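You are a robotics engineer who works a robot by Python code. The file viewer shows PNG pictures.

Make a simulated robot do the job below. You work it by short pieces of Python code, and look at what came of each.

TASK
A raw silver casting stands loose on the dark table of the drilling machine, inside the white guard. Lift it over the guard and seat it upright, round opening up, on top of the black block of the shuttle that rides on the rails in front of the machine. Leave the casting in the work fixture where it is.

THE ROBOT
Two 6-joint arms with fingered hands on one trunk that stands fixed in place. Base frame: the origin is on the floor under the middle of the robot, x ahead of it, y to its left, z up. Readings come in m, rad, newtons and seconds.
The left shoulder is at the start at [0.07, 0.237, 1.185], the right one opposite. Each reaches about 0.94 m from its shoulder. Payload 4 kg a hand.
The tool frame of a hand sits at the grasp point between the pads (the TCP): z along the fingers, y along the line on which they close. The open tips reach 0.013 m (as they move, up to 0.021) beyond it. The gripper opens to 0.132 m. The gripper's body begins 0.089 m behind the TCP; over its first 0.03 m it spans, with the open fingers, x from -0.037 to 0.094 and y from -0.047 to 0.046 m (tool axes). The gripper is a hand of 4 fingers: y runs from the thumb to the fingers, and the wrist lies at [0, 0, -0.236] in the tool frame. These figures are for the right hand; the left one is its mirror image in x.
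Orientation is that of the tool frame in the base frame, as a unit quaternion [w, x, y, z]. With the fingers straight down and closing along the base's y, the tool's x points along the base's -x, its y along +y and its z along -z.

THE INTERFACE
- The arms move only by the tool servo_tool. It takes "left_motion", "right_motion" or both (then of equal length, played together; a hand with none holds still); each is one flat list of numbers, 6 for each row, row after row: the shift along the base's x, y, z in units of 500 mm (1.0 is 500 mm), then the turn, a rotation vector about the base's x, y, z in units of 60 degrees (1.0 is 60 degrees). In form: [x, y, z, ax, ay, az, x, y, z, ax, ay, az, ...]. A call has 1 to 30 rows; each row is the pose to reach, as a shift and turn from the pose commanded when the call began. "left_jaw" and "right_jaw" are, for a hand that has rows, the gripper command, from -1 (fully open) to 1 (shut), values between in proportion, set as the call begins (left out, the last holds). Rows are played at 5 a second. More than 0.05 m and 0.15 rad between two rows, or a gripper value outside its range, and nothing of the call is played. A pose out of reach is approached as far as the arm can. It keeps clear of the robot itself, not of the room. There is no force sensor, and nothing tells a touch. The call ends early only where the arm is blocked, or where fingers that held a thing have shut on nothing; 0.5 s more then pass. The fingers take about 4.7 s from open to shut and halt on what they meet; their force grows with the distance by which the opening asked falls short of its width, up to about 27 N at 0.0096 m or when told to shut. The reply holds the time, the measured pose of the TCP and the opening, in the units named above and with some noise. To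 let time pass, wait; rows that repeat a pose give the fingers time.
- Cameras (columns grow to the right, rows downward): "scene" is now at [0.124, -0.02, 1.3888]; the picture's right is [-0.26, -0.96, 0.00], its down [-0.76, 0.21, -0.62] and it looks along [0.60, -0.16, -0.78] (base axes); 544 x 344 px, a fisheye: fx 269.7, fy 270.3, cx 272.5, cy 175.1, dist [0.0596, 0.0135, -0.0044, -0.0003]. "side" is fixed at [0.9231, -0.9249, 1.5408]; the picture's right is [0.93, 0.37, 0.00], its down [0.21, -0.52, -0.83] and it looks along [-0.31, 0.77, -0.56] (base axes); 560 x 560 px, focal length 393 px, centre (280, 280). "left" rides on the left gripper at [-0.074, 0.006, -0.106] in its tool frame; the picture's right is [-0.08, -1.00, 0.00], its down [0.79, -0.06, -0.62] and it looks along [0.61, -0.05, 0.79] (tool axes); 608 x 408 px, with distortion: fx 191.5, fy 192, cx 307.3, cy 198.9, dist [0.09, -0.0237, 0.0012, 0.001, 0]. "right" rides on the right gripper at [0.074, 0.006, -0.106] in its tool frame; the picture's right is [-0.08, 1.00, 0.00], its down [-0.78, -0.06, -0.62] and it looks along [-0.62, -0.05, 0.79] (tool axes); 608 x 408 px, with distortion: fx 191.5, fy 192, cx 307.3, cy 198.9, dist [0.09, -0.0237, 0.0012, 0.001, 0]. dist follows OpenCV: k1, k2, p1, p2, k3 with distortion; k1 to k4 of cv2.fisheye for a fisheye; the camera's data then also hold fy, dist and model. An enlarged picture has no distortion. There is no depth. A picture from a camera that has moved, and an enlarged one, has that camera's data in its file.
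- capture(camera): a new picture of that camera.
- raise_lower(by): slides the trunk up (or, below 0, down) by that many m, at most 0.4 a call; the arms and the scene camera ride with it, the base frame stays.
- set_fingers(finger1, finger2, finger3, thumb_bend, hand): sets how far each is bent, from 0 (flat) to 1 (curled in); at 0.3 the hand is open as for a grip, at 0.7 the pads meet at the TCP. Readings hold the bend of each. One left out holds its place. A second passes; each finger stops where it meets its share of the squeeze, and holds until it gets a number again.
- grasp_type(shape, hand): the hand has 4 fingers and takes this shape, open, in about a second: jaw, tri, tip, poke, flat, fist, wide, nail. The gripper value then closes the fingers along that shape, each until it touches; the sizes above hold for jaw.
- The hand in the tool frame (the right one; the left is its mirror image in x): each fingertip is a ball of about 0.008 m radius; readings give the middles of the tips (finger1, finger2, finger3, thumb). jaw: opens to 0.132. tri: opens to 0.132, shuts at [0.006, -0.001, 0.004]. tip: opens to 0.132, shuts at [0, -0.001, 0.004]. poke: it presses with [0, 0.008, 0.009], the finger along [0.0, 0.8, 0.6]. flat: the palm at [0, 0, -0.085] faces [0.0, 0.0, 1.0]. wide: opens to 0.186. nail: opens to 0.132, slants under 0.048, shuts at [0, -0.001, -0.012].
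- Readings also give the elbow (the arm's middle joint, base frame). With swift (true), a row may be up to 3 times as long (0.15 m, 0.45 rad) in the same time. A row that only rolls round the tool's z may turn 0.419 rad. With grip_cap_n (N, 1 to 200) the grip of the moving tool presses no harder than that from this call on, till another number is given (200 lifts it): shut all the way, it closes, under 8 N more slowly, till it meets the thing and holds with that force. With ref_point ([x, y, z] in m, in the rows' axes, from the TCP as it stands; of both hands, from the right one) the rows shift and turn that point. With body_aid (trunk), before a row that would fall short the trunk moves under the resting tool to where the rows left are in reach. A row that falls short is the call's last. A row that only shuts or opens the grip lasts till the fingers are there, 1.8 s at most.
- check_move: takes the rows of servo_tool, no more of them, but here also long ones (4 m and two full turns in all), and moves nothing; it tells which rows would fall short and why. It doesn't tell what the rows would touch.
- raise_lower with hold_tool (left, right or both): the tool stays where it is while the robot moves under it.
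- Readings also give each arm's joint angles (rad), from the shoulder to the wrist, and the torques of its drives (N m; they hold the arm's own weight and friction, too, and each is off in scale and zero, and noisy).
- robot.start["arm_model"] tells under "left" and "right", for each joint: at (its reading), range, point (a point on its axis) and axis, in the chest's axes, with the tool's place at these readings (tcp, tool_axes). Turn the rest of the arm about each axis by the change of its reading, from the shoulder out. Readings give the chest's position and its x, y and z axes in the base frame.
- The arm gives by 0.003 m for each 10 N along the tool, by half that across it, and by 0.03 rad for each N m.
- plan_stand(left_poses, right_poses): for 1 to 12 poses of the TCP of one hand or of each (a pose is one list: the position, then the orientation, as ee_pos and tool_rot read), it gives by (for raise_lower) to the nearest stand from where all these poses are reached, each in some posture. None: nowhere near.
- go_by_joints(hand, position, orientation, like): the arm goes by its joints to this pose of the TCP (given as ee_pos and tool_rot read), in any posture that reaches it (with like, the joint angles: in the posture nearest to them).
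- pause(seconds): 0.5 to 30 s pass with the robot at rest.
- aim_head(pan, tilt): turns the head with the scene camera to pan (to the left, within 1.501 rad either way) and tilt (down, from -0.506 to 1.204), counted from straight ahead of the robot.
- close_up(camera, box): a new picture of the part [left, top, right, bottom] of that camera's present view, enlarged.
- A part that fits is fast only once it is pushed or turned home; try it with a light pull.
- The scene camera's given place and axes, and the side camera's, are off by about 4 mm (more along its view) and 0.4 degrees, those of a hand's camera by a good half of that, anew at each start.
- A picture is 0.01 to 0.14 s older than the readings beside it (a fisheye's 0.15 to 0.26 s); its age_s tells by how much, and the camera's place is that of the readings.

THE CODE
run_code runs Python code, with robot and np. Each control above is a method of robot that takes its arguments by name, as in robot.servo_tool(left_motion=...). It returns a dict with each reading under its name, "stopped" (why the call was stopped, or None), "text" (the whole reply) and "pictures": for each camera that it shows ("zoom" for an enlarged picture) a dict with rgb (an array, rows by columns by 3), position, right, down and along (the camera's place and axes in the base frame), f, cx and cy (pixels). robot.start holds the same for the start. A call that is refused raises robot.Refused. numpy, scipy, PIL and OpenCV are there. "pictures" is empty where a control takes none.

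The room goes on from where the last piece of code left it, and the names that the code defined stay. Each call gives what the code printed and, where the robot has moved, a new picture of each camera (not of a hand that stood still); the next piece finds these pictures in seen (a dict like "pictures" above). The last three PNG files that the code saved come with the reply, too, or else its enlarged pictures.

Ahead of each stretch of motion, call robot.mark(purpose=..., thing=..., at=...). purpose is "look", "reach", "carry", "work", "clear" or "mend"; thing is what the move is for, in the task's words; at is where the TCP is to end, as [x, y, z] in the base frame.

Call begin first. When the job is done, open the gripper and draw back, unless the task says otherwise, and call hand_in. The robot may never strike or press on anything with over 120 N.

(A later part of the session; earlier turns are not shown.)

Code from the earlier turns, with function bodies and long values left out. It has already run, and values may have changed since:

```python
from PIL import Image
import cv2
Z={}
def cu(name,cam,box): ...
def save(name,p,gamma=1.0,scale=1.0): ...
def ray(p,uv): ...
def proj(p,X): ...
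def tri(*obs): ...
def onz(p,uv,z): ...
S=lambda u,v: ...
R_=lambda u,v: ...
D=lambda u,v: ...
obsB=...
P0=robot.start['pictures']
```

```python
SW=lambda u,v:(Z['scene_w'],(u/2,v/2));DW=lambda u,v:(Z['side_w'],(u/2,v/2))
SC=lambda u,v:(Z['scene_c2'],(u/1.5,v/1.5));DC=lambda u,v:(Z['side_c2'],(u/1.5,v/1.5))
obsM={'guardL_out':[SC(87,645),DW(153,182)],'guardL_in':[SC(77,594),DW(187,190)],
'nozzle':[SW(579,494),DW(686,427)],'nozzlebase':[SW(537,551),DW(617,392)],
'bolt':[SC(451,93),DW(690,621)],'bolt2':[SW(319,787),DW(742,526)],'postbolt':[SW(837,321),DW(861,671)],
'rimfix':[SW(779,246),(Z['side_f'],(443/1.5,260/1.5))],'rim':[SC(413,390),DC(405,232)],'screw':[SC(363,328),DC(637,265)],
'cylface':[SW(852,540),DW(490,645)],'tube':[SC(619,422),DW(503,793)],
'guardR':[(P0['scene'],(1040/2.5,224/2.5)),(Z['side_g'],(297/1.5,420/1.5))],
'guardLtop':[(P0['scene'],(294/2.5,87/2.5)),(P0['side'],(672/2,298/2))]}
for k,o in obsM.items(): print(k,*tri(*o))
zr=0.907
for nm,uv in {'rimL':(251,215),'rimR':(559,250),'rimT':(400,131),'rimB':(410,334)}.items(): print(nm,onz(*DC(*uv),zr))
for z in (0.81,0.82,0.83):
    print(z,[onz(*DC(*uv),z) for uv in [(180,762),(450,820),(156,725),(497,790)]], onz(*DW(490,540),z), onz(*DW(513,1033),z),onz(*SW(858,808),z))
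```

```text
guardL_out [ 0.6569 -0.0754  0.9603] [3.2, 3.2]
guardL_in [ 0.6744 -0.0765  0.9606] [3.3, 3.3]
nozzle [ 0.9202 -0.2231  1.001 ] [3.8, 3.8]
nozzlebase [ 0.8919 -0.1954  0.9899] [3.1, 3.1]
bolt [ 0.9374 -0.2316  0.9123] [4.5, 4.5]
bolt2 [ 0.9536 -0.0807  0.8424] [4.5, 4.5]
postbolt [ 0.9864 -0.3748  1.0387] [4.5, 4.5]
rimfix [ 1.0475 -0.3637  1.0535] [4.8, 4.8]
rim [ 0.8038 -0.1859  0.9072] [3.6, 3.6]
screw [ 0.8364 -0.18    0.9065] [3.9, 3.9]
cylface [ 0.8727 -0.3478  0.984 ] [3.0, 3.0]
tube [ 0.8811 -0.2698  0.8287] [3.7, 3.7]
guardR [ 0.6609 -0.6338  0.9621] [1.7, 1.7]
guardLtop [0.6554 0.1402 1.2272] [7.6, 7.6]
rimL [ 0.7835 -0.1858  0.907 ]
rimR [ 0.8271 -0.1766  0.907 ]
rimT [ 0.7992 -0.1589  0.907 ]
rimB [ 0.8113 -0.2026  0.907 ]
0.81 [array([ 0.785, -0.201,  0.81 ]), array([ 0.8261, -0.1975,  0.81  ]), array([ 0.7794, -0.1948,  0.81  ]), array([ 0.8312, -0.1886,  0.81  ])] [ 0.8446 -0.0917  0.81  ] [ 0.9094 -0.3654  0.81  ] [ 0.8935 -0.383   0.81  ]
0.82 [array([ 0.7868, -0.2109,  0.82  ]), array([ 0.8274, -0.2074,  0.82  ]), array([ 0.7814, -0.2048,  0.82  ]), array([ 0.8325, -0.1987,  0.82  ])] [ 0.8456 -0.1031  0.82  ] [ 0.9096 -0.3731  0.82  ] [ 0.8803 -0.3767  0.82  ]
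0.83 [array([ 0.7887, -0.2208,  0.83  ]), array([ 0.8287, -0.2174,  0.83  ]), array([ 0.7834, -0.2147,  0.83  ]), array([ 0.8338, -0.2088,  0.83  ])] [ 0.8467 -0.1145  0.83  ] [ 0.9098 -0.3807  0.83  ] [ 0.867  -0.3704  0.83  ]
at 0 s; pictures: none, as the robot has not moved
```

```python
from scipy.spatial.transform import Rotation as Rot
def q2R(q): return Rot.from_quat([q[1],q[2],q[3],q[0]])
def R2q(R):
    x,y,z,w=R.as_quat();return [float(w),float(x),float(y),float(z)]
st=robot.start
Rdown=q2R([0,0,1,0])
def Rg(tilt,yaw): return Rot.from_euler('z',yaw,degrees=True)*Rot.from_euler('y',-tilt,degrees=True)*Rdown
print(Rg(15,0).as_matrix().round(2))
p0=np.array(st['right_ee_pos'])
for t in (8,10,12,14,16):
    row=list((np.array([0.804,-0.186,0.898])-p0)/0.5)+list((Rg(t,8)*Rdown.inv()).as_rotvec()/np.radians(60))
    row2=list((np.array([0.79,-0.186,1.07])-p0)/0.5)+row[3:]
    print(t,robot.check_move(right_motion=row2+row)['text'])
    print('  ',robot.plan_stand(right_poses=[[0.804,-0.186,0.898]+R2q(Rg(t,8)),[0.79,-0.186,1.07]+R2q(Rg(t,8)),[0.438,-0.524,0.95]+R2q(Rg(t,0))])['text'])
def tips(r,h='right'): return np.array(r[h+'_ee_pos'])+q2R(r[h+'_tool_rot']).apply(np.array(r[h+'_fingertips']))
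def over(name,p,pts=(),lines=(),gamma=0.7,scale=1.5,rad=None):
    im=(255*(p['rgb']/255.)**gamma).astype(np.uint8)
    im=np.ascontiguousarray(cv2.resize(im,None,fx=scale,fy=scale,interpolation=cv2.INTER_CUBIC))
    for X in pts:
        uv=proj(p,X)[0]*scale-0.5
        r=3 if rad is None else rad*p['f']*scale/np.dot(np.array(X)-p['position'],p['along'])
        cv2.circle(im,tuple(int(round(a*16)) for a in uv),int(r*16),(255,0,0),1,cv2.LINE_AA,4)
    for L in lines:
        uv=proj(p,L)*scale-0.5
        cv2.polylines(im,[np.round(uv*16).astype(np.int32)],False,(0,255,0),1,cv2.LINE_AA,4)
    Image.fromarray(im).save(name+'.png')
cu('side_h','side',[55,190,170,305]);cu('scene_h','scene',[415,15,535,120]);cu('side_l','side',[260,95,335,170])
over('a',Z['side_h'],tips(st),rad=0.008);over('b',Z['scene_h'],tips(st),rad=0.008);over('c',Z['side_l'],tips(st,'left'),rad=0.008)
```

```text
[[-0.97  0.    0.26]
 [ 0.    1.    0.  ]
 [-0.26  0.   -0.97]]
8 right hand would fall short: row 1, 2 (row 1: joint 2 at its end (1 is at the shoulder); short by 0.374 m and 0.157 rad; the last pose is in reach with the trunk moved by -0.05 m; with body_aid the robot looks for a place from which the rows are in reach)
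right fingertips at the last pose, as now bent (base frame): [[0.772, -0.116, 0.891], [0.795, -0.113, 0.894], [0.817, -0.11, 0.897], [0.815, -0.26, 0.895]]
   by: None
10 right hand would fall short: row 1, 2 (row 1: joint 2 at its end (1 is at the shoulder); short by 0.372 m and 0.175 rad; another posture of the arm reaches the last pose; with body_aid the robot looks for a place from which the rows are in reach)
right fingertips at the last pose, as now bent (base frame): [[0.773, -0.116, 0.89], [0.795, -0.113, 0.894], [0.817, -0.11, 0.898], [0.816, -0.26, 0.895]]
   by: None
12 right hand would fall short: row 1, 2 (row 1: joint 2 at its end (1 is at the shoulder); short by 0.371 m and 0.192 rad; another posture of the arm reaches the last pose; with body_aid the robot looks for a place from which the rows are in reach)
right fingertips at the last pose, as now bent (base frame): [[0.773, -0.116, 0.889], [0.795, -0.113, 0.894], [0.817, -0.11, 0.899], [0.816, -0.26, 0.895]]
   by: None
14 right hand would fall short: row 1, 2 (row 1: joint 2 at its end (1 is at the shoulder); short by 0.369 m and 0.209 rad; another posture of the arm reaches the last pose; with body_aid the robot looks for a place from which the rows are in reach)
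right fingertips at the last pose, as now bent (base frame): [[0.773, -0.116, 0.888], [0.795, -0.113, 0.894], [0.817, -0.11, 0.9], [0.816, -0.26, 0.895]]
   by: None
16 right hand would fall short: row 1, 2 (row 1: joint 2 at its end (1 is at the shoulder); short by 0.367 m and 0.244 rad; another posture of the arm reaches the last pose; with body_aid the robot looks for a place from which the rows are in reach)
right fingertips at the last pose, as now bent (base frame): [[0.774, -0.116, 0.888], [0.795, -0.113, 0.894], [0.817, -0.11, 0.9], [0.816, -0.26, 0.895]]
   by: None
side_h {'position': array([ 0.9231, -0.9249,  1.5408]), 'right': array([0.9272, 0.3746, 0.    ]), 'down': array([ 0.2104, -0.5207, -0.8274]), 'along': array([-0.31  ,  0.7672, -0.5616]), 'f': 1912.0, 'cx': 1095.7, 'cy': 438.3, 'age_s': 0.041, 'rgb': (560, 560, 3)}
scene_h {'position': array([ 0.124 , -0.02  ,  1.3888]), 'right': array([-2.624e-01, -9.650e-01,  1.000e-04]), 'down': array([-0.7558,  0.2055, -0.6217]), 'along': array([ 0.5999, -0.1632, -0.7833]), 'f': 579.8, 'cx': -335.8, 'cy': 604.2, 'age_s': 0.215, 'rgb': (544, 544, 3)}
side_l {'position': array([ 0.9231, -0.9249,  1.5408]), 'right': array([0.9272, 0.3746, 0.    ]), 'down': array([ 0.2104, -0.5207, -0.8274]), 'along': array([-0.31  ,  0.7672, -0.5616]), 'f': 2931.7, 'cx': 149.3, 'cy': 1381.3, 'age_s': 0.041, 'rgb': (560, 560, 3)}
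at 0 s; pictures: scene, side, a.png, b.png, c.png
```

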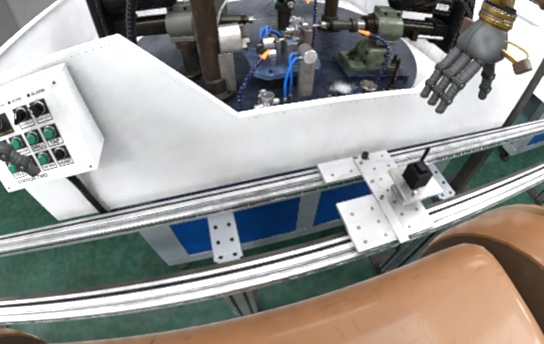

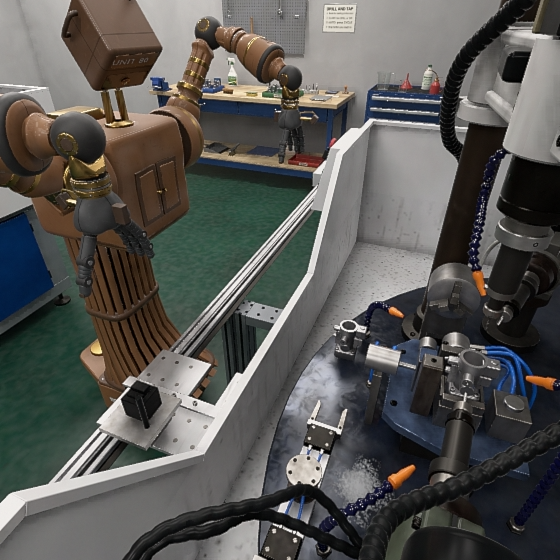

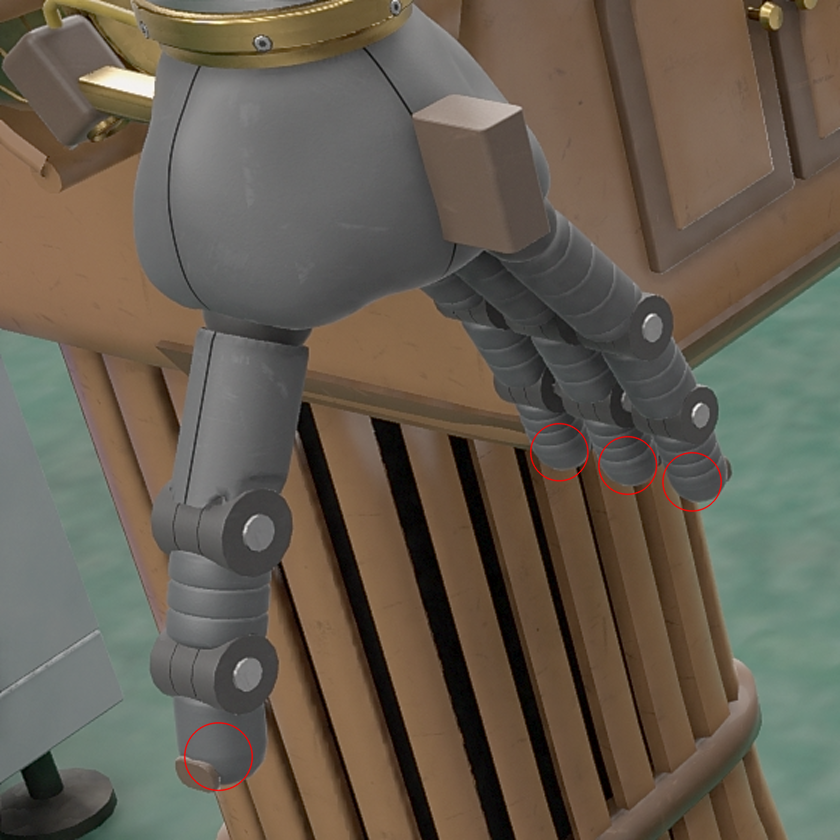

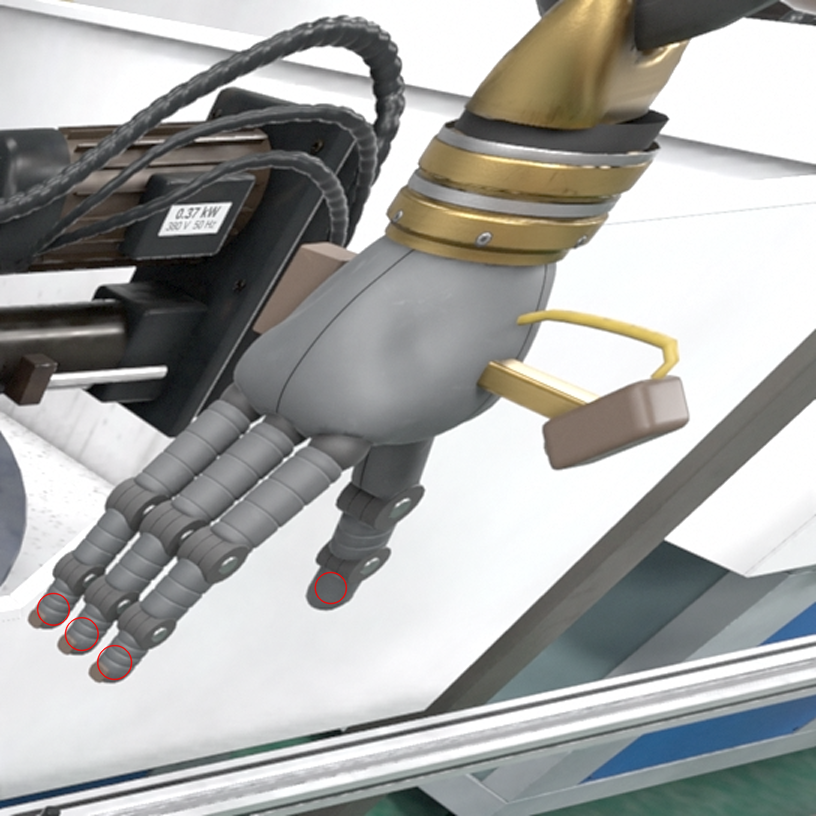

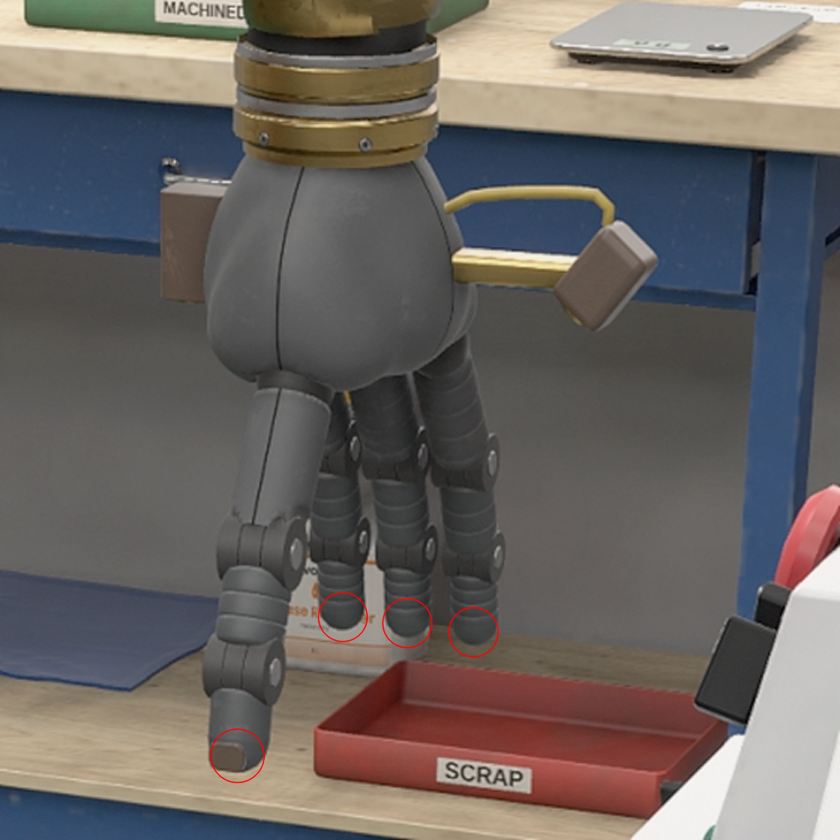

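```python
from scipy.optimize import least_squares
AM=robot.start['arm_model']['right']
def fk(q,chest=(0,0,1.185),full=False):
    R=np.eye(3);t=np.zeros(3);pts=[]
    for i in range(7):
        p=np.array(AM['point'][i]);pts.append(R@p+t+chest)
        if i==2: continue
        a=np.array(AM['axis'][i]);a=a/np.linalg.norm(a)
        Ri=Rot.from_rotvec(a*(q[i]-AM['at'][i])).as_matrix()
        t=R@(p-Ri@p)+t;R=R@Ri
    P=R@np.array(AM['tcp'])+t+chest;RR=Rot.from_matrix(R@np.array(AM['tool_axes']).T)
    return (P,RR,np.array(pts)) if full else (P,RR)
idx=[0,1,3,4,5,6];rng=np.array(AM['range'])
def ik(P,R,q0,h=1.185):
    def f(x):
        q=np.zeros(7);q[idx]=x;p,r=fk(q,(0,0,h));return np.r_[p-P,0.3*(r*R.inv()).as_rotvec()]
    s=least_squares(f,np.clip(np.array(q0)[idx],rng[idx,0]+1e-4,rng[idx,1]-1e-4),bounds=(rng[idx,0],rng[idx,1]))
    q=np.zeros(7);q[idx]=s.x;return q,np.linalg.norm(s.fun)
def allik(P,R,h=1.185,n=25):
    out=[];g=np.random.default_rng(0)
    for i in range(n):
        q,e=ik(np.array(P),R,g.uniform(rng[:,0],rng[:,1]),h)
        if e<1e-4 and not any(np.abs(q-o).max()<0.02 for o in out): out.append(q)
    return out
for t in (10,13,16):
    for nm,P,y,h in (('grasp',[0.804,-0.186,0.899],8,1.185),('pre',[0.78,-0.19,1.03],8,1.185),('place',[0.438,-0.524,0.951],0,1.385),('above',[0.438,-0.524,1.10],0,1.385),('above',[0.438,-0.524,1.03],0,1.385)):
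        print(t,nm,[q.round(2).tolist() for q in allik(P,Rg(t,y),h,12)])
# bundle adjustment of the cameras' mount errors
def camid(p):
    if np.linalg.norm(p['position']-P0['side']['position'])<1e-3: return 'side'
    if np.linalg.norm(p['position'][:2]-P0['scene']['position'][:2])<0.09: return 'scene'
    return 'right'
def corr(p,C):
    c=C[camid(p)];A=np.stack([p['right'],p['down'],p['along']],1)
    A2=A@Rot.from_rotvec(c[3:]).as_matrix();q=dict(p)
    q['position']=p['position']+A@c[:3];q['right'],q['down'],q['along']=A2.T;return q
H=lambda n,u,v:(Z[n],(u/1.5,v/1.5))
tr,tl=tips(st),tips(st,'left')
anch=[(tr[0],H('side_h',562,444)),(tr[1],H('side_h',629,459)),(tr[2],H('side_h',697,474)),(tl[0],H('side_l',341,607)),(tl[1],H('side_l',408,613)),(tl[2],H('side_l',475,624)),
      (tr[0],H('scene_h',50,611)),(tr[1],H('scene_h',78,637)),(tr[2],H('scene_h',111,665)),(tr[3],H('scene_h',327,590))]
OBS={**obsB,**{k:v for k,v in obsM.items() if k not in('cylface','tube','guardR','guardLtop','nozzlebase')}}
def bundle(OBS,anch):
    names=list(OBS);X0=np.array([tri(*OBS[k])[0] for k in names]);cams=['scene','side','right']
    sig={'scene':np.r_[.003,.003,.005,[np.radians(.3)]*3],'side':np.r_[.003,.003,.005,[np.radians(.3)]*3],'right':np.r_[.0018,.0018,.003,[np.radians(.2)]*3]}
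    def f(x):
        C={c:x[6*i:6*i+6] for i,c in enumerate(cams)};X=x[18:].reshape(-1,3);r=[C[c]/sig[c] for c in cams]
        def res(Xi,p,uv,s):
            o,d=ray(corr(p,C),uv);v=Xi-o;return (v-d*(v@d))/s
        for k,Xi in zip(names,X):
            for p,uv in OBS[k]: r.append(res(Xi,p,uv,0.0006))
        for Xi,(p,uv) in anch: r.append(res(Xi,p,uv,0.002))
        return np.concatenate(r)
    s=least_squares(f,np.r_[np.zeros(18),X0.ravel()])
    return {c:s.x[6*i:6*i+6] for i,c in enumerate(cams)},dict(zip(names,s.x[18:].reshape(-1,3))),s
C,X,s=bundle(OBS,anch)
print(s.cost,{k:np.r_[v[:3]*1000,np.degrees(v[3:])].round(2) for k,v in C.items()})
for k,v in X.items(): print(k,v.round(4),tri(*[(corr(p,C),uv) for p,uv in OBS[k]])[1])
```

```text
10 grasp [[1.28, -0.07, 0.0, 0.43, -0.01, -1.54, -1.65]]
10 pre [[1.32, -0.06, 0.0, 0.74, -0.0, -1.89, -1.65]]
10 place [[-0.28, 1.23, 0.0, 1.82, -2.01, 1.21, 1.82], [-0.82, 1.92, 0.0, 1.82, 1.52, -0.54, -1.1], [-0.28, 1.23, 0.0, 1.82, 1.13, -1.21, -1.32], [-0.82, 1.92, 0.0, 1.82, -1.62, 0.54, 2.04]]
10 above []
10 above []
13 grasp [[1.18, -0.07, 0.0, 0.63, -0.01, -1.58, -1.65]]
13 pre [[1.27, -0.06, 0.0, 0.86, -0.0, -1.9, -1.65]]
13 place [[-0.38, 1.33, 0.0, 1.84, -1.98, 1.05, 1.88], [-0.76, 1.81, 0.0, 1.85, 1.38, -0.57, -1.06], [-0.39, 1.33, 0.0, 1.85, 1.16, -1.05, -1.26], [-0.77, 1.81, 0.0, 1.84, -1.76, 0.57, 2.08]]
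13 above []
13 above []
16 grasp [[1.11, -0.07, 0.0, 0.76, -0.01, -1.59, -1.66]]
16 pre [[1.22, -0.06, 0.0, 0.95, 0.0, -1.89, -1.65]]
16 place [[-0.57, 1.53, 0.0, 1.87, -1.93, 0.79, 2.0], [-0.63, 1.61, 0.0, 1.87, 1.24, -0.71, -1.1], [-0.57, 1.54, 0.0, 1.87, 1.22, -0.78, -1.14], [-0.63, 1.61, 0.0, 1.87, -1.9, 0.7, 2.04]]
16 above []
16 above []
850.0022287238118 {'scene': array([ 3.7 ,  0.15,  2.18,  0.49, -0.21,  0.04]), 'side': array([-2.01,  2.33,  2.83, -0.01,  0.01,  0.12]), 'right': array([ 0.53, -1.17,  1.85,  0.13, -0.06,  0.  ])}
A [ 0.4655 -0.4973  0.8742] [0.3, 0.1, 0.2]
B [ 0.4118 -0.4968  0.874 ] [0.3, 0.3]
C [ 0.412  -0.5509  0.8739] [0.2, 0.2, 0.2]
D [ 0.4652 -0.5515  0.8739] [0.5, 0.5]
s++ [ 0.456  -0.5069  0.8898] [0.2, 0.3, 0.1]
s-+ [ 0.4219 -0.5067  0.8895] [0.5, 0.1, 0.4]
s-- [ 0.4216 -0.527   0.89  ] [0.4, 0.4, 0.1]
s+- [ 0.4557 -0.5276  0.89  ] [0.3, 0.2, 0.4]
l-- [ 0.422  -0.5411  0.8818] [0.3, 0.5, 0.2]
pin [ 0.4726 -0.5579  0.9132] [0.2, 0.1, 0.1]
Abot [ 0.466  -0.4973  0.8222] [0.3, 0.5, 0.2]
Cbot [ 0.4117 -0.5511  0.8222] [0.3, 0.5, 0.3]
plate++ [ 0.4975 -0.4706  0.8207] [0.3, 0.1, 0.3]
plate-- [ 0.3798 -0.5979  0.8205] [0.0, 0.0]
guardL_out [ 0.6584 -0.0796  0.9624] [0.3, 0.3]
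guardL_in [ 0.6758 -0.0807  0.9628] [0.2, 0.2]
nozzle [ 0.9201 -0.2269  1.0044] [0.4, 0.4]
bolt [ 0.9373 -0.2354  0.9165] [0.1, 0.1]
bolt2 [ 0.9535 -0.085   0.8468] [0.3, 0.3]
postbolt [ 0.9857 -0.3781  1.0426] [0.1, 0.1]
rimfix [ 1.0462 -0.367   1.0575] [0.1, 0.1]
rim [ 0.8046 -0.1898  0.9106] [0.1, 0.1]
screw [ 0.837  -0.184   0.9101] [0.0, 0.0]
at 0 s; pictures: none, as the robot has not moved
```

```python
anch[3]=(tl[2],H('side_l',341,607));anch[5]=(tl[0],H('side_l',475,624))
C,X,s=bundle(OBS,anch)
print(s.cost,{k:np.r_[v[:3]*1000,np.degrees(v[3:])].round(2) for k,v in C.items()})
for k,v in X.items(): print(k,v.round(4))
q0=np.array(st['right_joint angles'])
for P in ([0.78,-0.19,1.03],[0.70,-0.22,1.05],[0.58,-0.30,1.05],[0.52,-0.42,1.08]):
    q1,e=ik(np.array(P),Rg(13,8),[1.0,0.2,0,1,0.2,-1.7,-1.6])
    print(P,q1.round(2),round(e,4))
    for u in np.linspace(0,1,11):
        p,r,pts=fk(q0+(q1-q0)*u,full=True);print('   ',round(u,1),p.round(3),'wrist',pts[5].round(2),'elbow',pts[3].round(2))
```

```text
378.9796585667558 {'scene': array([ 3.44,  0.5 ,  1.34,  0.5 , -0.22,  0.04]), 'side': array([-1.84,  2.36,  0.84, -0.02,  0.03,  0.09]), 'right': array([ 0.22, -1.12,  1.74,  0.13, -0.08, -0.01])}
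A [ 0.4658 -0.4979  0.8735]
B [ 0.412  -0.4973  0.8733]
C [ 0.4122 -0.5516  0.8732]
D [ 0.4655 -0.5522  0.8732]
s++ [ 0.4563 -0.5075  0.8891]
s-+ [ 0.422  -0.5073  0.8888]
s-- [ 0.4218 -0.5276  0.8893]
s+- [ 0.4559 -0.5282  0.8893]
l-- [ 0.4221 -0.5418  0.8811]
pin [ 0.4728 -0.5586  0.9126]
Abot [ 0.4663 -0.4979  0.8213]
Cbot [ 0.4118 -0.5518  0.8213]
plate++ [ 0.4979 -0.4711  0.8199]
plate-- [ 0.3799 -0.5987  0.8196]
guardL_out [ 0.659  -0.0791  0.962 ]
guardL_in [ 0.6764 -0.0802  0.9624]
nozzle [ 0.9212 -0.2267  1.0041]
bolt [ 0.9386 -0.2353  0.916 ]
bolt2 [ 0.9549 -0.0845  0.8461]
postbolt [ 0.987  -0.3782  1.0424]
rimfix [ 1.0477 -0.367   1.0573]
rim [ 0.8056 -0.1896  0.9101]
screw [ 0.8381 -0.1838  0.9095]
[0.78, -0.19, 1.03] [ 1.27 -0.06  0.    0.86 -0.   -1.9  -1.65] 0.0
    0.0 [ 0.405 -0.467  1.145] wrist [ 0.4  -0.47  1.38] elbow [ 0.07 -0.54  1.37]
    0.1 [ 0.505 -0.436  1.187] wrist [ 0.4  -0.53  1.38] elbow [ 0.07 -0.58  1.3 ]
    0.2 [ 0.582 -0.446  1.277] wrist [ 0.4  -0.58  1.36] elbow [ 0.08 -0.59  1.23]
    0.3 [ 0.627 -0.509  1.366] wrist [ 0.42 -0.61  1.33] elbow [ 0.12 -0.59  1.16]
    0.4 [ 0.652 -0.606  1.406] wrist [ 0.45 -0.63  1.29] elbow [ 0.16 -0.58  1.11]
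    0.5 [ 0.68  -0.697  1.375] wrist [ 0.5  -0.62  1.25] elbow [ 0.22 -0.54  1.06]
    0.6 [ 0.725 -0.735  1.284] wrist [ 0.55 -0.59  1.22] elbow [ 0.27 -0.5   1.04]
    0.7 [ 0.782 -0.689  1.171] wrist [ 0.62 -0.52  1.2 ] elbow [ 0.33 -0.44  1.03]
    0.8 [ 0.828 -0.561  1.077] wrist [ 0.67 -0.44  1.2 ] elbow [ 0.37 -0.37  1.05]
    0.9 [ 0.833 -0.378  1.028] wrist [ 0.71 -0.32  1.22] elbow [ 0.41 -0.29  1.07]
    1.0 [ 0.78 -0.19  1.03] wrist [ 0.73 -0.2   1.26] elbow [ 0.42 -0.21  1.11]
[0.7, -0.22, 1.05] [ 1.12 -0.02  0.    1.17  0.03 -2.01 -1.68] 0.0554
    0.0 [ 0.405 -0.467  1.145] wrist [ 0.4  -0.47  1.38] elbow [ 0.07 -0.54  1.37]
    0.1 [ 0.501 -0.424  1.177] wrist [ 0.4  -0.52  1.37] elbow [ 0.07 -0.58  1.3 ]
    0.2 [ 0.578 -0.418  1.261] wrist [ 0.41 -0.55  1.35] elbow [ 0.08 -0.59  1.23]
    0.3 [ 0.624 -0.463  1.35 ] wrist [ 0.42 -0.58  1.32] elbow [ 0.11 -0.59  1.17]
    0.4 [ 0.65  -0.549  1.4  ] wrist [ 0.45 -0.59  1.28] elbow [ 0.15 -0.58  1.11]
    0.5 [ 0.673 -0.638  1.383] wrist [ 0.49 -0.58  1.25] elbow [ 0.2  -0.55  1.06]
    0.6 [ 0.708 -0.685  1.304] wrist [ 0.53 -0.55  1.22] elbow [ 0.25 -0.5   1.03]
    0.7 [ 0.754 -0.659  1.196] wrist [ 0.58 -0.5   1.21] elbow [ 0.31 -0.44  1.01]
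    0.8 [ 0.792 -0.554  1.097] wrist [ 0.63 -0.42  1.21] elbow [ 0.35 -0.38  1.01]
    0.9 [ 0.796 -0.393  1.038] wrist [ 0.67 -0.33  1.23] elbow [ 0.39 -0.31  1.03]
    1.0 [ 0.749 -0.219  1.031] wrist [ 0.68 -0.23  1.26] elbow [ 0.41 -0.23  1.06]
[0.58, -0.3, 1.05] [ 0.59  0.68  0.    2.03  0.99 -2.01 -1.27] 0.0947
    0.0 [ 0.405 -0.467  1.145] wrist [ 0.4  -0.47  1.38] elbow [ 0.07 -0.54  1.37]
    0.1 [ 0.473 -0.383  1.157] wrist [ 0.4  -0.48  1.36] elbow [ 0.07 -0.57  1.33]
    0.2 [ 0.53  -0.329  1.221] wrist [ 0.4  -0.49  1.34] elbow [ 0.08 -0.58  1.28]
    0.3 [ 0.573 -0.327  1.302] wrist [ 0.41 -0.49  1.32] elbow [ 0.09 -0.59  1.23]
    0.4 [ 0.605 -0.373  1.361] wrist [ 0.41 -0.49  1.3 ] elbow [ 0.1  -0.59  1.18]
    0.5 [ 0.631 -0.443  1.37 ] wrist [ 0.42 -0.48  1.28] elbow [ 0.12 -0.59  1.14]
    0.6 [ 0.653 -0.499  1.323] wrist [ 0.43 -0.47  1.26] elbow [ 0.14 -0.58  1.09]
    0.7 [ 0.665 -0.514  1.237] wrist [ 0.44 -0.46  1.25] elbow [ 0.17 -0.56  1.06]
    0.8 [ 0.657 -0.48   1.142] wrist [ 0.45 -0.43  1.24] elbow [ 0.2  -0.53  1.02]
    0.9 [ 0.622 -0.411  1.064] wrist [ 0.46 -0.41  1.23] elbow [ 0.22 -0.5   0.99]
    1.0 [ 0.56  -0.337  1.019] wrist [ 0.46 -0.38  1.23] elbow [ 0.25 -0.46  0.97]
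[0.52, -0.42, 1.08] [ 0.61  1.07  0.    2.    1.31 -2.01 -1.24] 0.0401
    0.0 [ 0.405 -0.467  1.145] wrist [ 0.4  -0.47  1.38] elbow [ 0.07 -0.54  1.37]
    0.1 [ 0.47  -0.382  1.166] wrist [ 0.4  -0.48  1.37] elbow [ 0.07 -0.56  1.34]
    0.2 [ 0.526 -0.329  1.237] wrist [ 0.4  -0.49  1.36] elbow [ 0.07 -0.58  1.31]
    0.3 [ 0.567 -0.329  1.324] wrist [ 0.4  -0.49  1.35] elbow [ 0.08 -0.59  1.27]
    0.4 [ 0.598 -0.379  1.389] wrist [ 0.4  -0.49  1.34] elbow [ 0.08 -0.59  1.24]
    0.5 [ 0.619 -0.454  1.404] wrist [ 0.4  -0.49  1.32] elbow [ 0.1 -0.6  1.2]
    0.6 [ 0.634 -0.52   1.363] wrist [ 0.4  -0.49  1.31] elbow [ 0.11 -0.59  1.17]
    0.7 [ 0.635 -0.55   1.282] wrist [ 0.41 -0.48  1.31] elbow [ 0.13 -0.59  1.14]
    0.8 [ 0.616 -0.533  1.188] wrist [ 0.42 -0.48  1.3 ] elbow [ 0.15 -0.58  1.11]
    0.9 [ 0.57  -0.485  1.111] wrist [ 0.42 -0.46  1.29] elbow [ 0.17 -0.57  1.08]
    1.0 [ 0.501 -0.432  1.067] wrist [ 0.43 -0.45  1.29] elbow [ 0.19 -0.55  1.06]
at 0 s; pictures: none, as the robot has not moved
```

```python
anch[6]=(tr[2],H('scene_h',50,611));anch[8]=(tr[0],H('scene_h',111,665))
C,X,s=bundle(OBS,anch)
print(s.cost,{k:np.r_[v[:3]*1000,np.degrees(v[3:])].round(2) for k,v in C.items()})
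for k in ('A','B','C','D','s++','s--','l--','pin','guardL_in','guardL_out','rim','screw'): print(k,X[k].round(4))
def onx(p,uv,x):
    o,d=ray(p,uv);return (o+d*(x-o[0])/d[0]).round(3)
print('guard right top',onx(corr(P0['side'],C),(10,492),0.659), onx(corr(P0['right'],C),(0,408),0.659),onx(corr(P0['right'],C),(150,310),0.659))
cz=lambda n:corr(Z[n],C)
print('post foot',tri((cz('scene_w'),(858/2,808/2)),(cz('side_w'),(471/2,1022/2))))
# hose centre line: match by epipolar distance
hs=[(399,905),(394,870),(392,820),(397,790),(405,760),(418,730),(432,705),(448,678),(464,652),(480,628),(496,603),(512,582),(525,563)]
hd=np.array([(489,520),(488,490),(490,460),(494,435),(499,412),(505,392),(515,374),(530,364),(548,361),(568,364),(588,373),(605,383)],float)
hd=np.array([np.interp(np.linspace(0,11,200),range(12),hd[:,i]) for i in (0,1)]).T
HOSE=[]
for u in hs:
    c=[tri((cz('scene_w'),np.array(u)/2),(cz('side_w'),v/2)) for v in hd];b=min(c,key=lambda a:a[1][0]);HOSE.append(b[0]);print(b)
def circ(c,r,ax='z',n=48):
    a=np.linspace(0,2*np.pi,n+1);u,v={'z':((1,0,0),(0,1,0)),'y':((1,0,0),(0,0,1)),'x':((0,1,0),(0,0,1))}[ax]
    return np.array(c)+r*np.outer(np.cos(a),u)+r*np.outer(np.sin(a),v)
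def rrect(hx,hy,z,r=0.006):
    P=[]
    for (sx,sy),a0 in zip(((1,1),(-1,1),(-1,-1),(1,-1)),(0,90,180,270)):
        for a in np.radians(np.linspace(a0,a0+90,6)): P.append([sx*(hx-r)+r*np.cos(a),sy*(hy-r)+r*np.sin(a),z])
    return np.array(P+P[:1])
def onplane(p,uv,P,n):
    o,d=ray(p,uv);return o+d*np.dot(P-o,n)/np.dot(d,n)
pc=cz('side_c2')
a,b=onz(pc,(208/1.5,597/1.5),0.853),onz(pc,(470/1.5,660/1.5),0.853);print('base screws',a,b,np.degrees(np.arctan2(*(b-a)[1::-1])))
a,b=onz(pc,(185/1.5,763/1.5),0.822),onz(pc,(430/1.5,819/1.5),0.822);print('base edge',a,b,np.degrees(np.arctan2(*(b-a)[1::-1])))
for yaw in (5,6,7):
    Rc=Rot.from_euler('z',yaw,degrees=True)
    for nm,uv in {'boss c':(305,515),'boss root top':(345,402),'boss end top':(310,463),'low boss c':(333,620),'base bottom':(308,791)}.items():
        print(yaw,nm,Rc.inv().apply(onplane(pc,np.array(uv)/1.5,X['rim'],Rc.apply([1,0,0]))-X['rim']).round(4))
Rc=Rot.from_euler('z',6,degrees=True)
for nm,uv in {'boss end top':(541,426),'boss end bot':(543,489),'boss root top':(497,430),'spigot end top':(264,507)}.items():
    print('scene',nm,Rc.inv().apply(onplane(cz('scene_c2'),np.array(uv)/1.5,X['rim'],Rc.apply([1,0,0]))-X['rim']).round(4))
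for nm,uv in {'-x boss end top':(170,225),'-x boss end bot':(158,305),'pin tip':(137,257),'lug end':(705,300),'screw':(637,265)}.items():
    print('side',nm,Rc.inv().apply(onplane(pc,np.array(uv)/1.5,X['rim'],Rc.apply([0,1,0]))-X['rim']).round(4))
```

```text
9.915050135577507 {'scene': array([ 1.18,  1.51, -1.81,  0.39, -0.19, -0.02]), 'side': array([-1.15,  1.83, -1.47, -0.06,  0.01,  0.12]), 'right': array([ 0.29, -1.82,  0.71,  0.21, -0.07, -0.01])}
A [ 0.4647 -0.4978  0.872 ]
B [ 0.4106 -0.4973  0.8718]
C [ 0.4109 -0.5518  0.8718]
D [ 0.4644 -0.5523  0.8718]
s++ [ 0.4552 -0.5074  0.8878]
s-- [ 0.4205 -0.5277  0.888 ]
l-- [ 0.4209 -0.5419  0.8798]
pin [ 0.4718 -0.5588  0.9114]
guardL_in [ 0.6763 -0.0777  0.9607]
guardL_out [ 0.6587 -0.0766  0.9604]
rim [ 0.8059 -0.1876  0.9081]
screw [ 0.8386 -0.1817  0.9075]
guard right top [ 0.659 -0.855  1.222] [ 0.659 -0.884  1.216] [ 0.659 -0.75   1.094]
post foot (array([ 0.8929, -0.3792,  0.8189]), [1.0, 1.0])
(array([ 0.8414, -0.1051,  0.843 ]), [0.1, 0.1])
(array([ 0.8394, -0.1044,  0.8662]), [0.1, 0.1])
(array([ 0.8401, -0.1063,  0.895 ]), [0.0, 0.0])
(array([ 0.8417, -0.1107,  0.91  ]), [0.1, 0.1])
(array([ 0.8447, -0.1164,  0.9238]), [0.0, 0.0])
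(array([ 0.8489, -0.1247,  0.9361]), [0.1, 0.1])
(array([ 0.8522, -0.1331,  0.9458]), [0.1, 0.1])
(array([ 0.8573, -0.1426,  0.9555]), [0.1, 0.1])
(array([ 0.8626, -0.1521,  0.9644]), [0.0, 0.0])
(array([ 0.8683, -0.1616,  0.972 ]), [0.1, 0.1])
(array([ 0.8779, -0.1718,  0.978 ]), [0.0, 0.0])
(array([ 0.8872, -0.182 ,  0.9822]), [0.0, 0.0])
(array([ 0.8878, -0.1896,  0.9892]), [1.1, 1.1])
base screws [ 0.7882 -0.2145  0.853 ] [ 0.8271 -0.213   0.853 ] 2.2082547694592587
base edge [ 0.7881 -0.218   0.822 ] [ 0.8249 -0.2156  0.822 ] 3.7313969991604297
5 boss c [ 0.     -0.1153  0.048 ]
5 boss root top [-0.     -0.0732  0.0306]
5 boss end top [-0.     -0.1172  0.0587]
5 low boss c [ 0.     -0.0462 -0.0347]
5 base bottom [-0.     -0.053  -0.0622]
6 boss c [-0.     -0.1464  0.0767]
6 boss root top [ 0.     -0.0946  0.0497]
6 boss end top [ 0.     -0.1487  0.0873]
6 low boss c [-0.     -0.0604 -0.0212]
6 base bottom [ 0.     -0.069  -0.0462]
7 boss c [-0.     -0.2004  0.1266]
7 boss root top [ 0.     -0.1338  0.0846]
7 boss end top [-0.     -0.2033  0.1369]
7 low boss c [ 0.     -0.0872  0.0044]
7 base bottom [-0.     -0.0992 -0.016 ]
scene boss end top [-0.     -0.0372 -0.0206]
scene boss end bot [-0.     -0.0382 -0.0416]
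scene boss root top [-0.     -0.0242 -0.0186]
scene spigot end top [-0.      0.0438 -0.0259]
side -x boss end top [-0.034  -0.     -0.0068]
side -x boss end bot [-0.0345  0.     -0.0225]
side pin tip [-0.0383 -0.     -0.014 ]
side lug end [ 0.0433  0.     -0.0028]
side screw [0.0331 0.     0.0014]
at 0 s; pictures: none, as the robot has not moved
```

```python
def model():
    return [circ((0,0,0),0.0222),circ((0,0,0),0.017),circ((0,0,-0.020),0.0222),rrect(0.0255,0.0255,-0.088),rrect(0.0255,0.0255,-0.064),
            circ((0,-0.0375,-0.030),0.0085,'y'),circ((0.003,-0.034,-0.047),0.012,'y'),circ((0,0.044,-0.042),0.014,'y')]
def place(L,P,R): return [R.apply(l)+P for l in L]
Rc=Rot.from_euler('z',3,degrees=True)
over('a',cz('side_c2'),lines=place(model(),X['rim'],Rc));over('b',cz('scene_c2'),lines=place(model(),X['rim'],Rc),gamma=1)
over('c',cz('side_f'),lines=place(model(),X['rimfix'],Rot.identity()))
print(tri((cz('side_f'),(632/1.5,290/1.5)),(cz('scene_w'),(746/2,225/2)))[0]-X['rimfix'], X['screw']-X['rim'])
```

```text
[ 0.03320768  0.00663345 -0.00084163] [ 0.03267378  0.00590662 -0.00062122]
at 0 s; pictures: a.png, b.png, c.png
```

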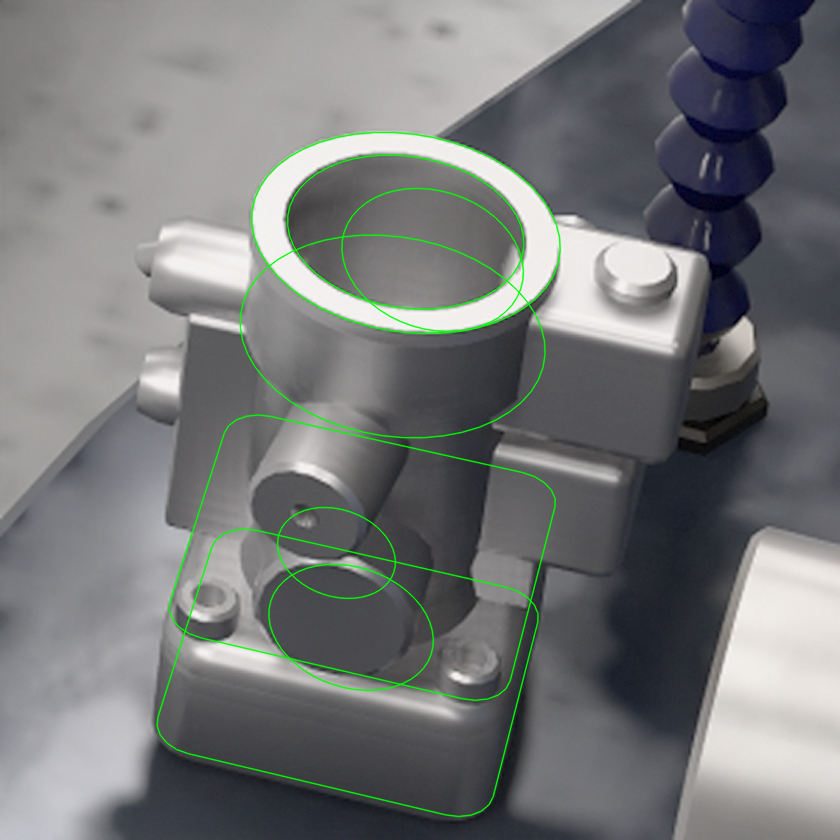

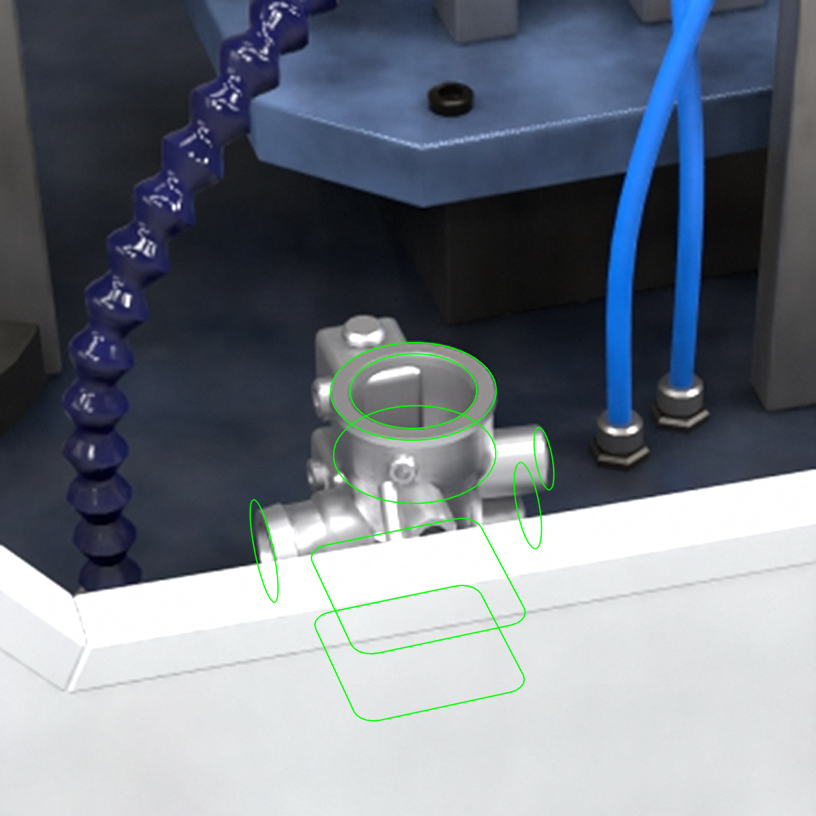

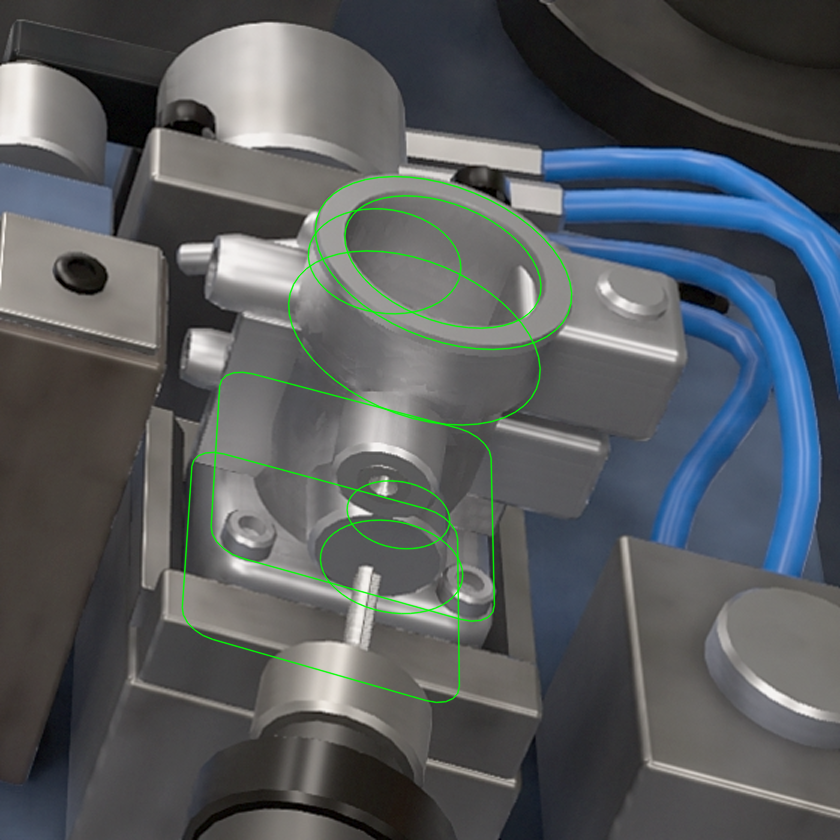

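```python
cu('scene_f','scene',[285,12,311,38]);cu('scene_c3','scene',[253,86,281,110])
save('a',Z['scene_f'],1,1.5);save('b',Z['scene_c3'],1,1.5)
```

```text
scene_f {'position': array([ 0.124 , -0.02  ,  1.3888]), 'right': array([-2.624e-01, -9.650e-01,  1.000e-04]), 'down': array([-0.7558,  0.2055, -0.6217]), 'along': array([ 0.5999, -0.1632, -0.7833]), 'f': 2029.4, 'cx': 59.3, 'cy': 1509.6, 'age_s': 0.215, 'rgb': (544, 544, 3)}
scene_c3 {'position': array([ 0.124 , -0.02  ,  1.3888]), 'right': array([-2.624e-01, -9.650e-01,  1.000e-04]), 'down': array([-0.7558,  0.2055, -0.6217]), 'along': array([ 0.5999, -0.1632, -0.7833]), 'f': 2029.4, 'cx': 314.2, 'cy': 865.6, 'age_s': 0.215, 'rgb': (544, 544, 3)}
at 0 s; pictures: a.png, b.png
```

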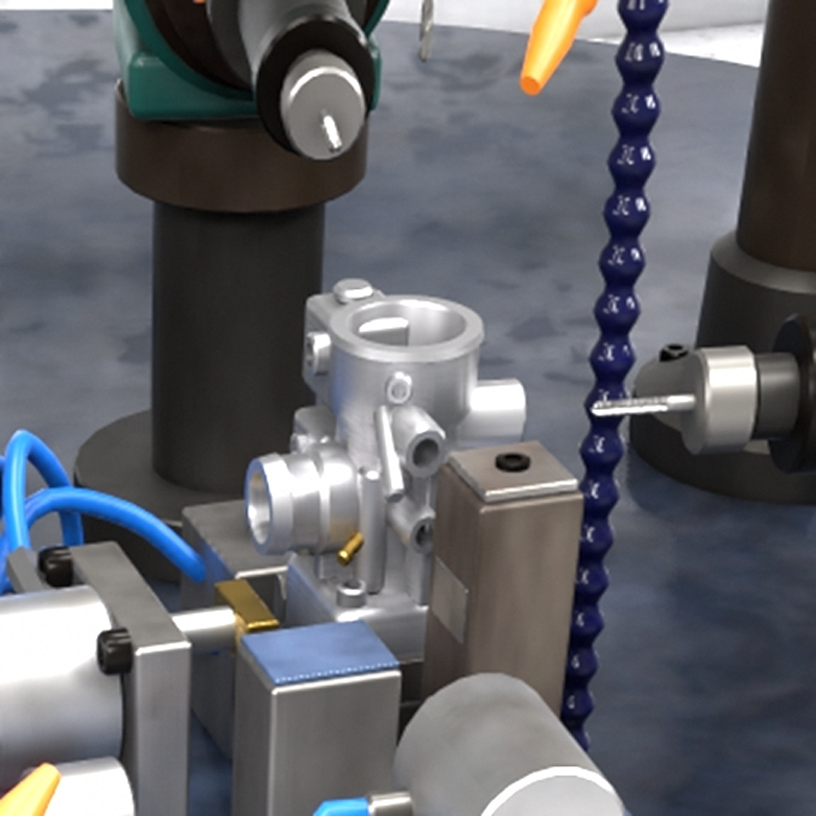

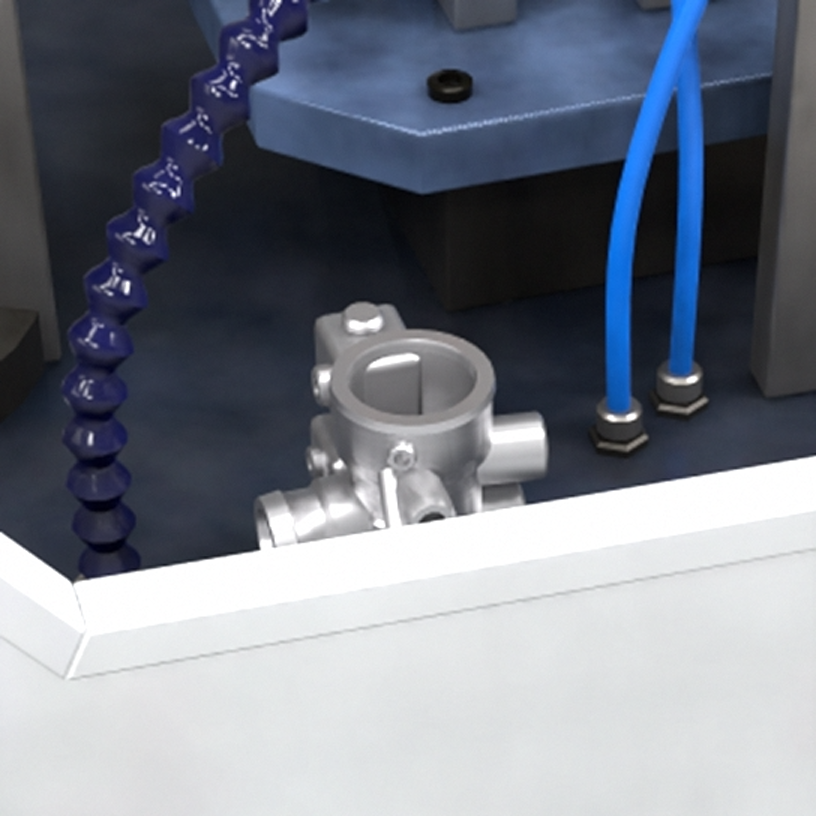

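```python
for nm,(a,b) in {'-x boss':((426,452),(213,272)),'pin':((394,494),(180,257)),'screw':((398,388),(305,228)),'boss':((520,408),(383,485)),'low -x':((424,532),(186,355)),'topscrew':((353,289),(632,290)),'rim':((406,322),(443,260))}.items():
    P,e=tri((cz('scene_f'),np.array(a)/1.5),(cz('side_f'),np.array(b)/1.5));print(nm,(P-X['rimfix']).round(4),e)
def jpath(qa,qb,n=25): return np.array([fk(qa+(qb-qa)*u)[0] for u in np.linspace(0,1,n)])
def dev(P):
    a,b=P[0],P[-1];d=b-a;t=np.clip((P-a)@d/(d@d),0,1);return np.linalg.norm(P-(a+np.outer(t,d)),axis=1).max()
def plen(P): return np.linalg.norm(np.diff(P,axis=0),axis=1).sum()
from scipy.optimize import minimize
qpre,e=ik(np.array([0.785,-0.19,1.02]),Rg(13,10),[1.27,-0.06,0,0.86,0,-1.9,-1.65]);print(qpre,e)
def cost(x,verbose=False):
    q=np.zeros(7);q[idx]=x;A=jpath(q0,q,15);B=jpath(q,qpre,15);AB=np.r_[A,B]
    c=plen(A)+plen(B)+20*max(0,dev(A)-0.14)+20*max(0,min(A[0,2],A[-1,2])-0.03-A[:,2].min())+20*max(0,1.09-AB[AB[:,0]<0.76][:,2].min())+20*max(0,B[:,0].max()-0.80)
    c+=0.05*(np.linalg.norm(q-q0)+np.linalg.norm(qpre-q))
    if verbose: print(q.round(2),'len',plen(A),plen(B),'dev',dev(A));print(A[::2].round(3));print(B[::2].round(3))
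    return c
bd=[rng[0],(rng[1,0],1.15),(0.3,2.4),rng[4],(-1.9,-0.5),rng[6]]
for x0 in ([0,1.0,1.8,0,-0.6,0],[0.2,0.6,1.8,0.5,-0.8,-1.2],[-0.1,1.1,2.0,-0.7,-0.5,0]):
    r=minimize(cost,x0,bounds=bd,method='SLSQP',options={'maxiter':60});print(r.fun);cost(r.x,True)
```

```text
-x boss [-0.0356  0.005  -0.0207] [0.6, 0.6]
pin [-0.0405  0.0158 -0.0288] [0.5, 0.5]
screw [-0.022   0.0099 -0.0083] [0.5, 0.5]
boss [-0.0035 -0.0358 -0.0244] [0.7, 0.7]
low -x [-0.0356  0.0036 -0.0423] [0.7, 0.7]
topscrew [ 0.0329  0.0061 -0.0007] [0.2, 0.2]
rim [0.0004 0.0006 0.0004] [0.6, 0.6]
[ 1.26819151 -0.060847    0.          0.81899809  0.0088701  -1.86283726
 -1.68574644] 1.805955252239876e-14
1.63169368609856
[ 0.2   1.08  0.    2.39 -0.13 -0.81 -0.  ] len 0.47847944099734363 0.7262299483243613 dev 0.12466479517250247
[[ 0.405 -0.467  1.145]
 [ 0.46  -0.381  1.125]
 [ 0.503 -0.305  1.149]
 [ 0.535 -0.26   1.2  ]
 [ 0.558 -0.254  1.254]
 [ 0.576 -0.28   1.288]
 [ 0.588 -0.323  1.287]
 [ 0.591 -0.361  1.25 ]]
[[ 0.591 -0.361  1.25 ]
 [ 0.641 -0.47   1.234]
 [ 0.682 -0.54   1.186]
 [ 0.723 -0.557  1.122]
 [ 0.764 -0.517  1.062]
 [ 0.796 -0.431  1.021]
 [ 0.806 -0.315  1.008]
 [ 0.785 -0.19   1.02 ]]
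1.3981458203242871
[ 0.58  0.17  0.    2.4  -0.08 -1.39 -1.06] len 0.646717339521651 0.3606848762782643 dev 0.14000001391644415
[[ 0.405 -0.467  1.145]
 [ 0.482 -0.357  1.139]
 [ 0.533 -0.276  1.212]
 [ 0.557 -0.261  1.31 ]
 [ 0.569 -0.302  1.372]
 [ 0.585 -0.351  1.37 ]
 [ 0.604 -0.357  1.316]
 [ 0.61  -0.298  1.247]]
[[ 0.61  -0.298  1.247]
 [ 0.675 -0.303  1.21 ]
 [ 0.727 -0.299  1.171]
 [ 0.766 -0.288  1.132]
 [ 0.791 -0.269  1.096]
 [ 0.803 -0.244  1.065]
 [ 0.8   -0.217  1.039]
 [ 0.785 -0.19   1.02 ]]
1.8405283576155864
[ 0.15  1.12  0.    2.37 -0.68 -0.54  0.01] len 0.44668629650332103 0.8940033270913057 dev 0.1353569503913756
[[ 0.405 -0.467  1.145]
 [ 0.458 -0.401  1.117]
 [ 0.501 -0.333  1.121]
 [ 0.532 -0.279  1.152]
 [ 0.552 -0.25   1.2  ]
 [ 0.561 -0.249  1.249]
 [ 0.563 -0.275  1.288]
 [ 0.557 -0.319  1.304]]
[[ 0.557 -0.319  1.304]
 [ 0.613 -0.458  1.304]
 [ 0.656 -0.562  1.254]
 [ 0.703 -0.602  1.173]
 [ 0.753 -0.571  1.09 ]
 [ 0.794 -0.475  1.03 ]
 [ 0.809 -0.338  1.008]
 [ 0.785 -0.19   1.02 ]]
at 0 s; pictures: none, as the robot has not moved
```

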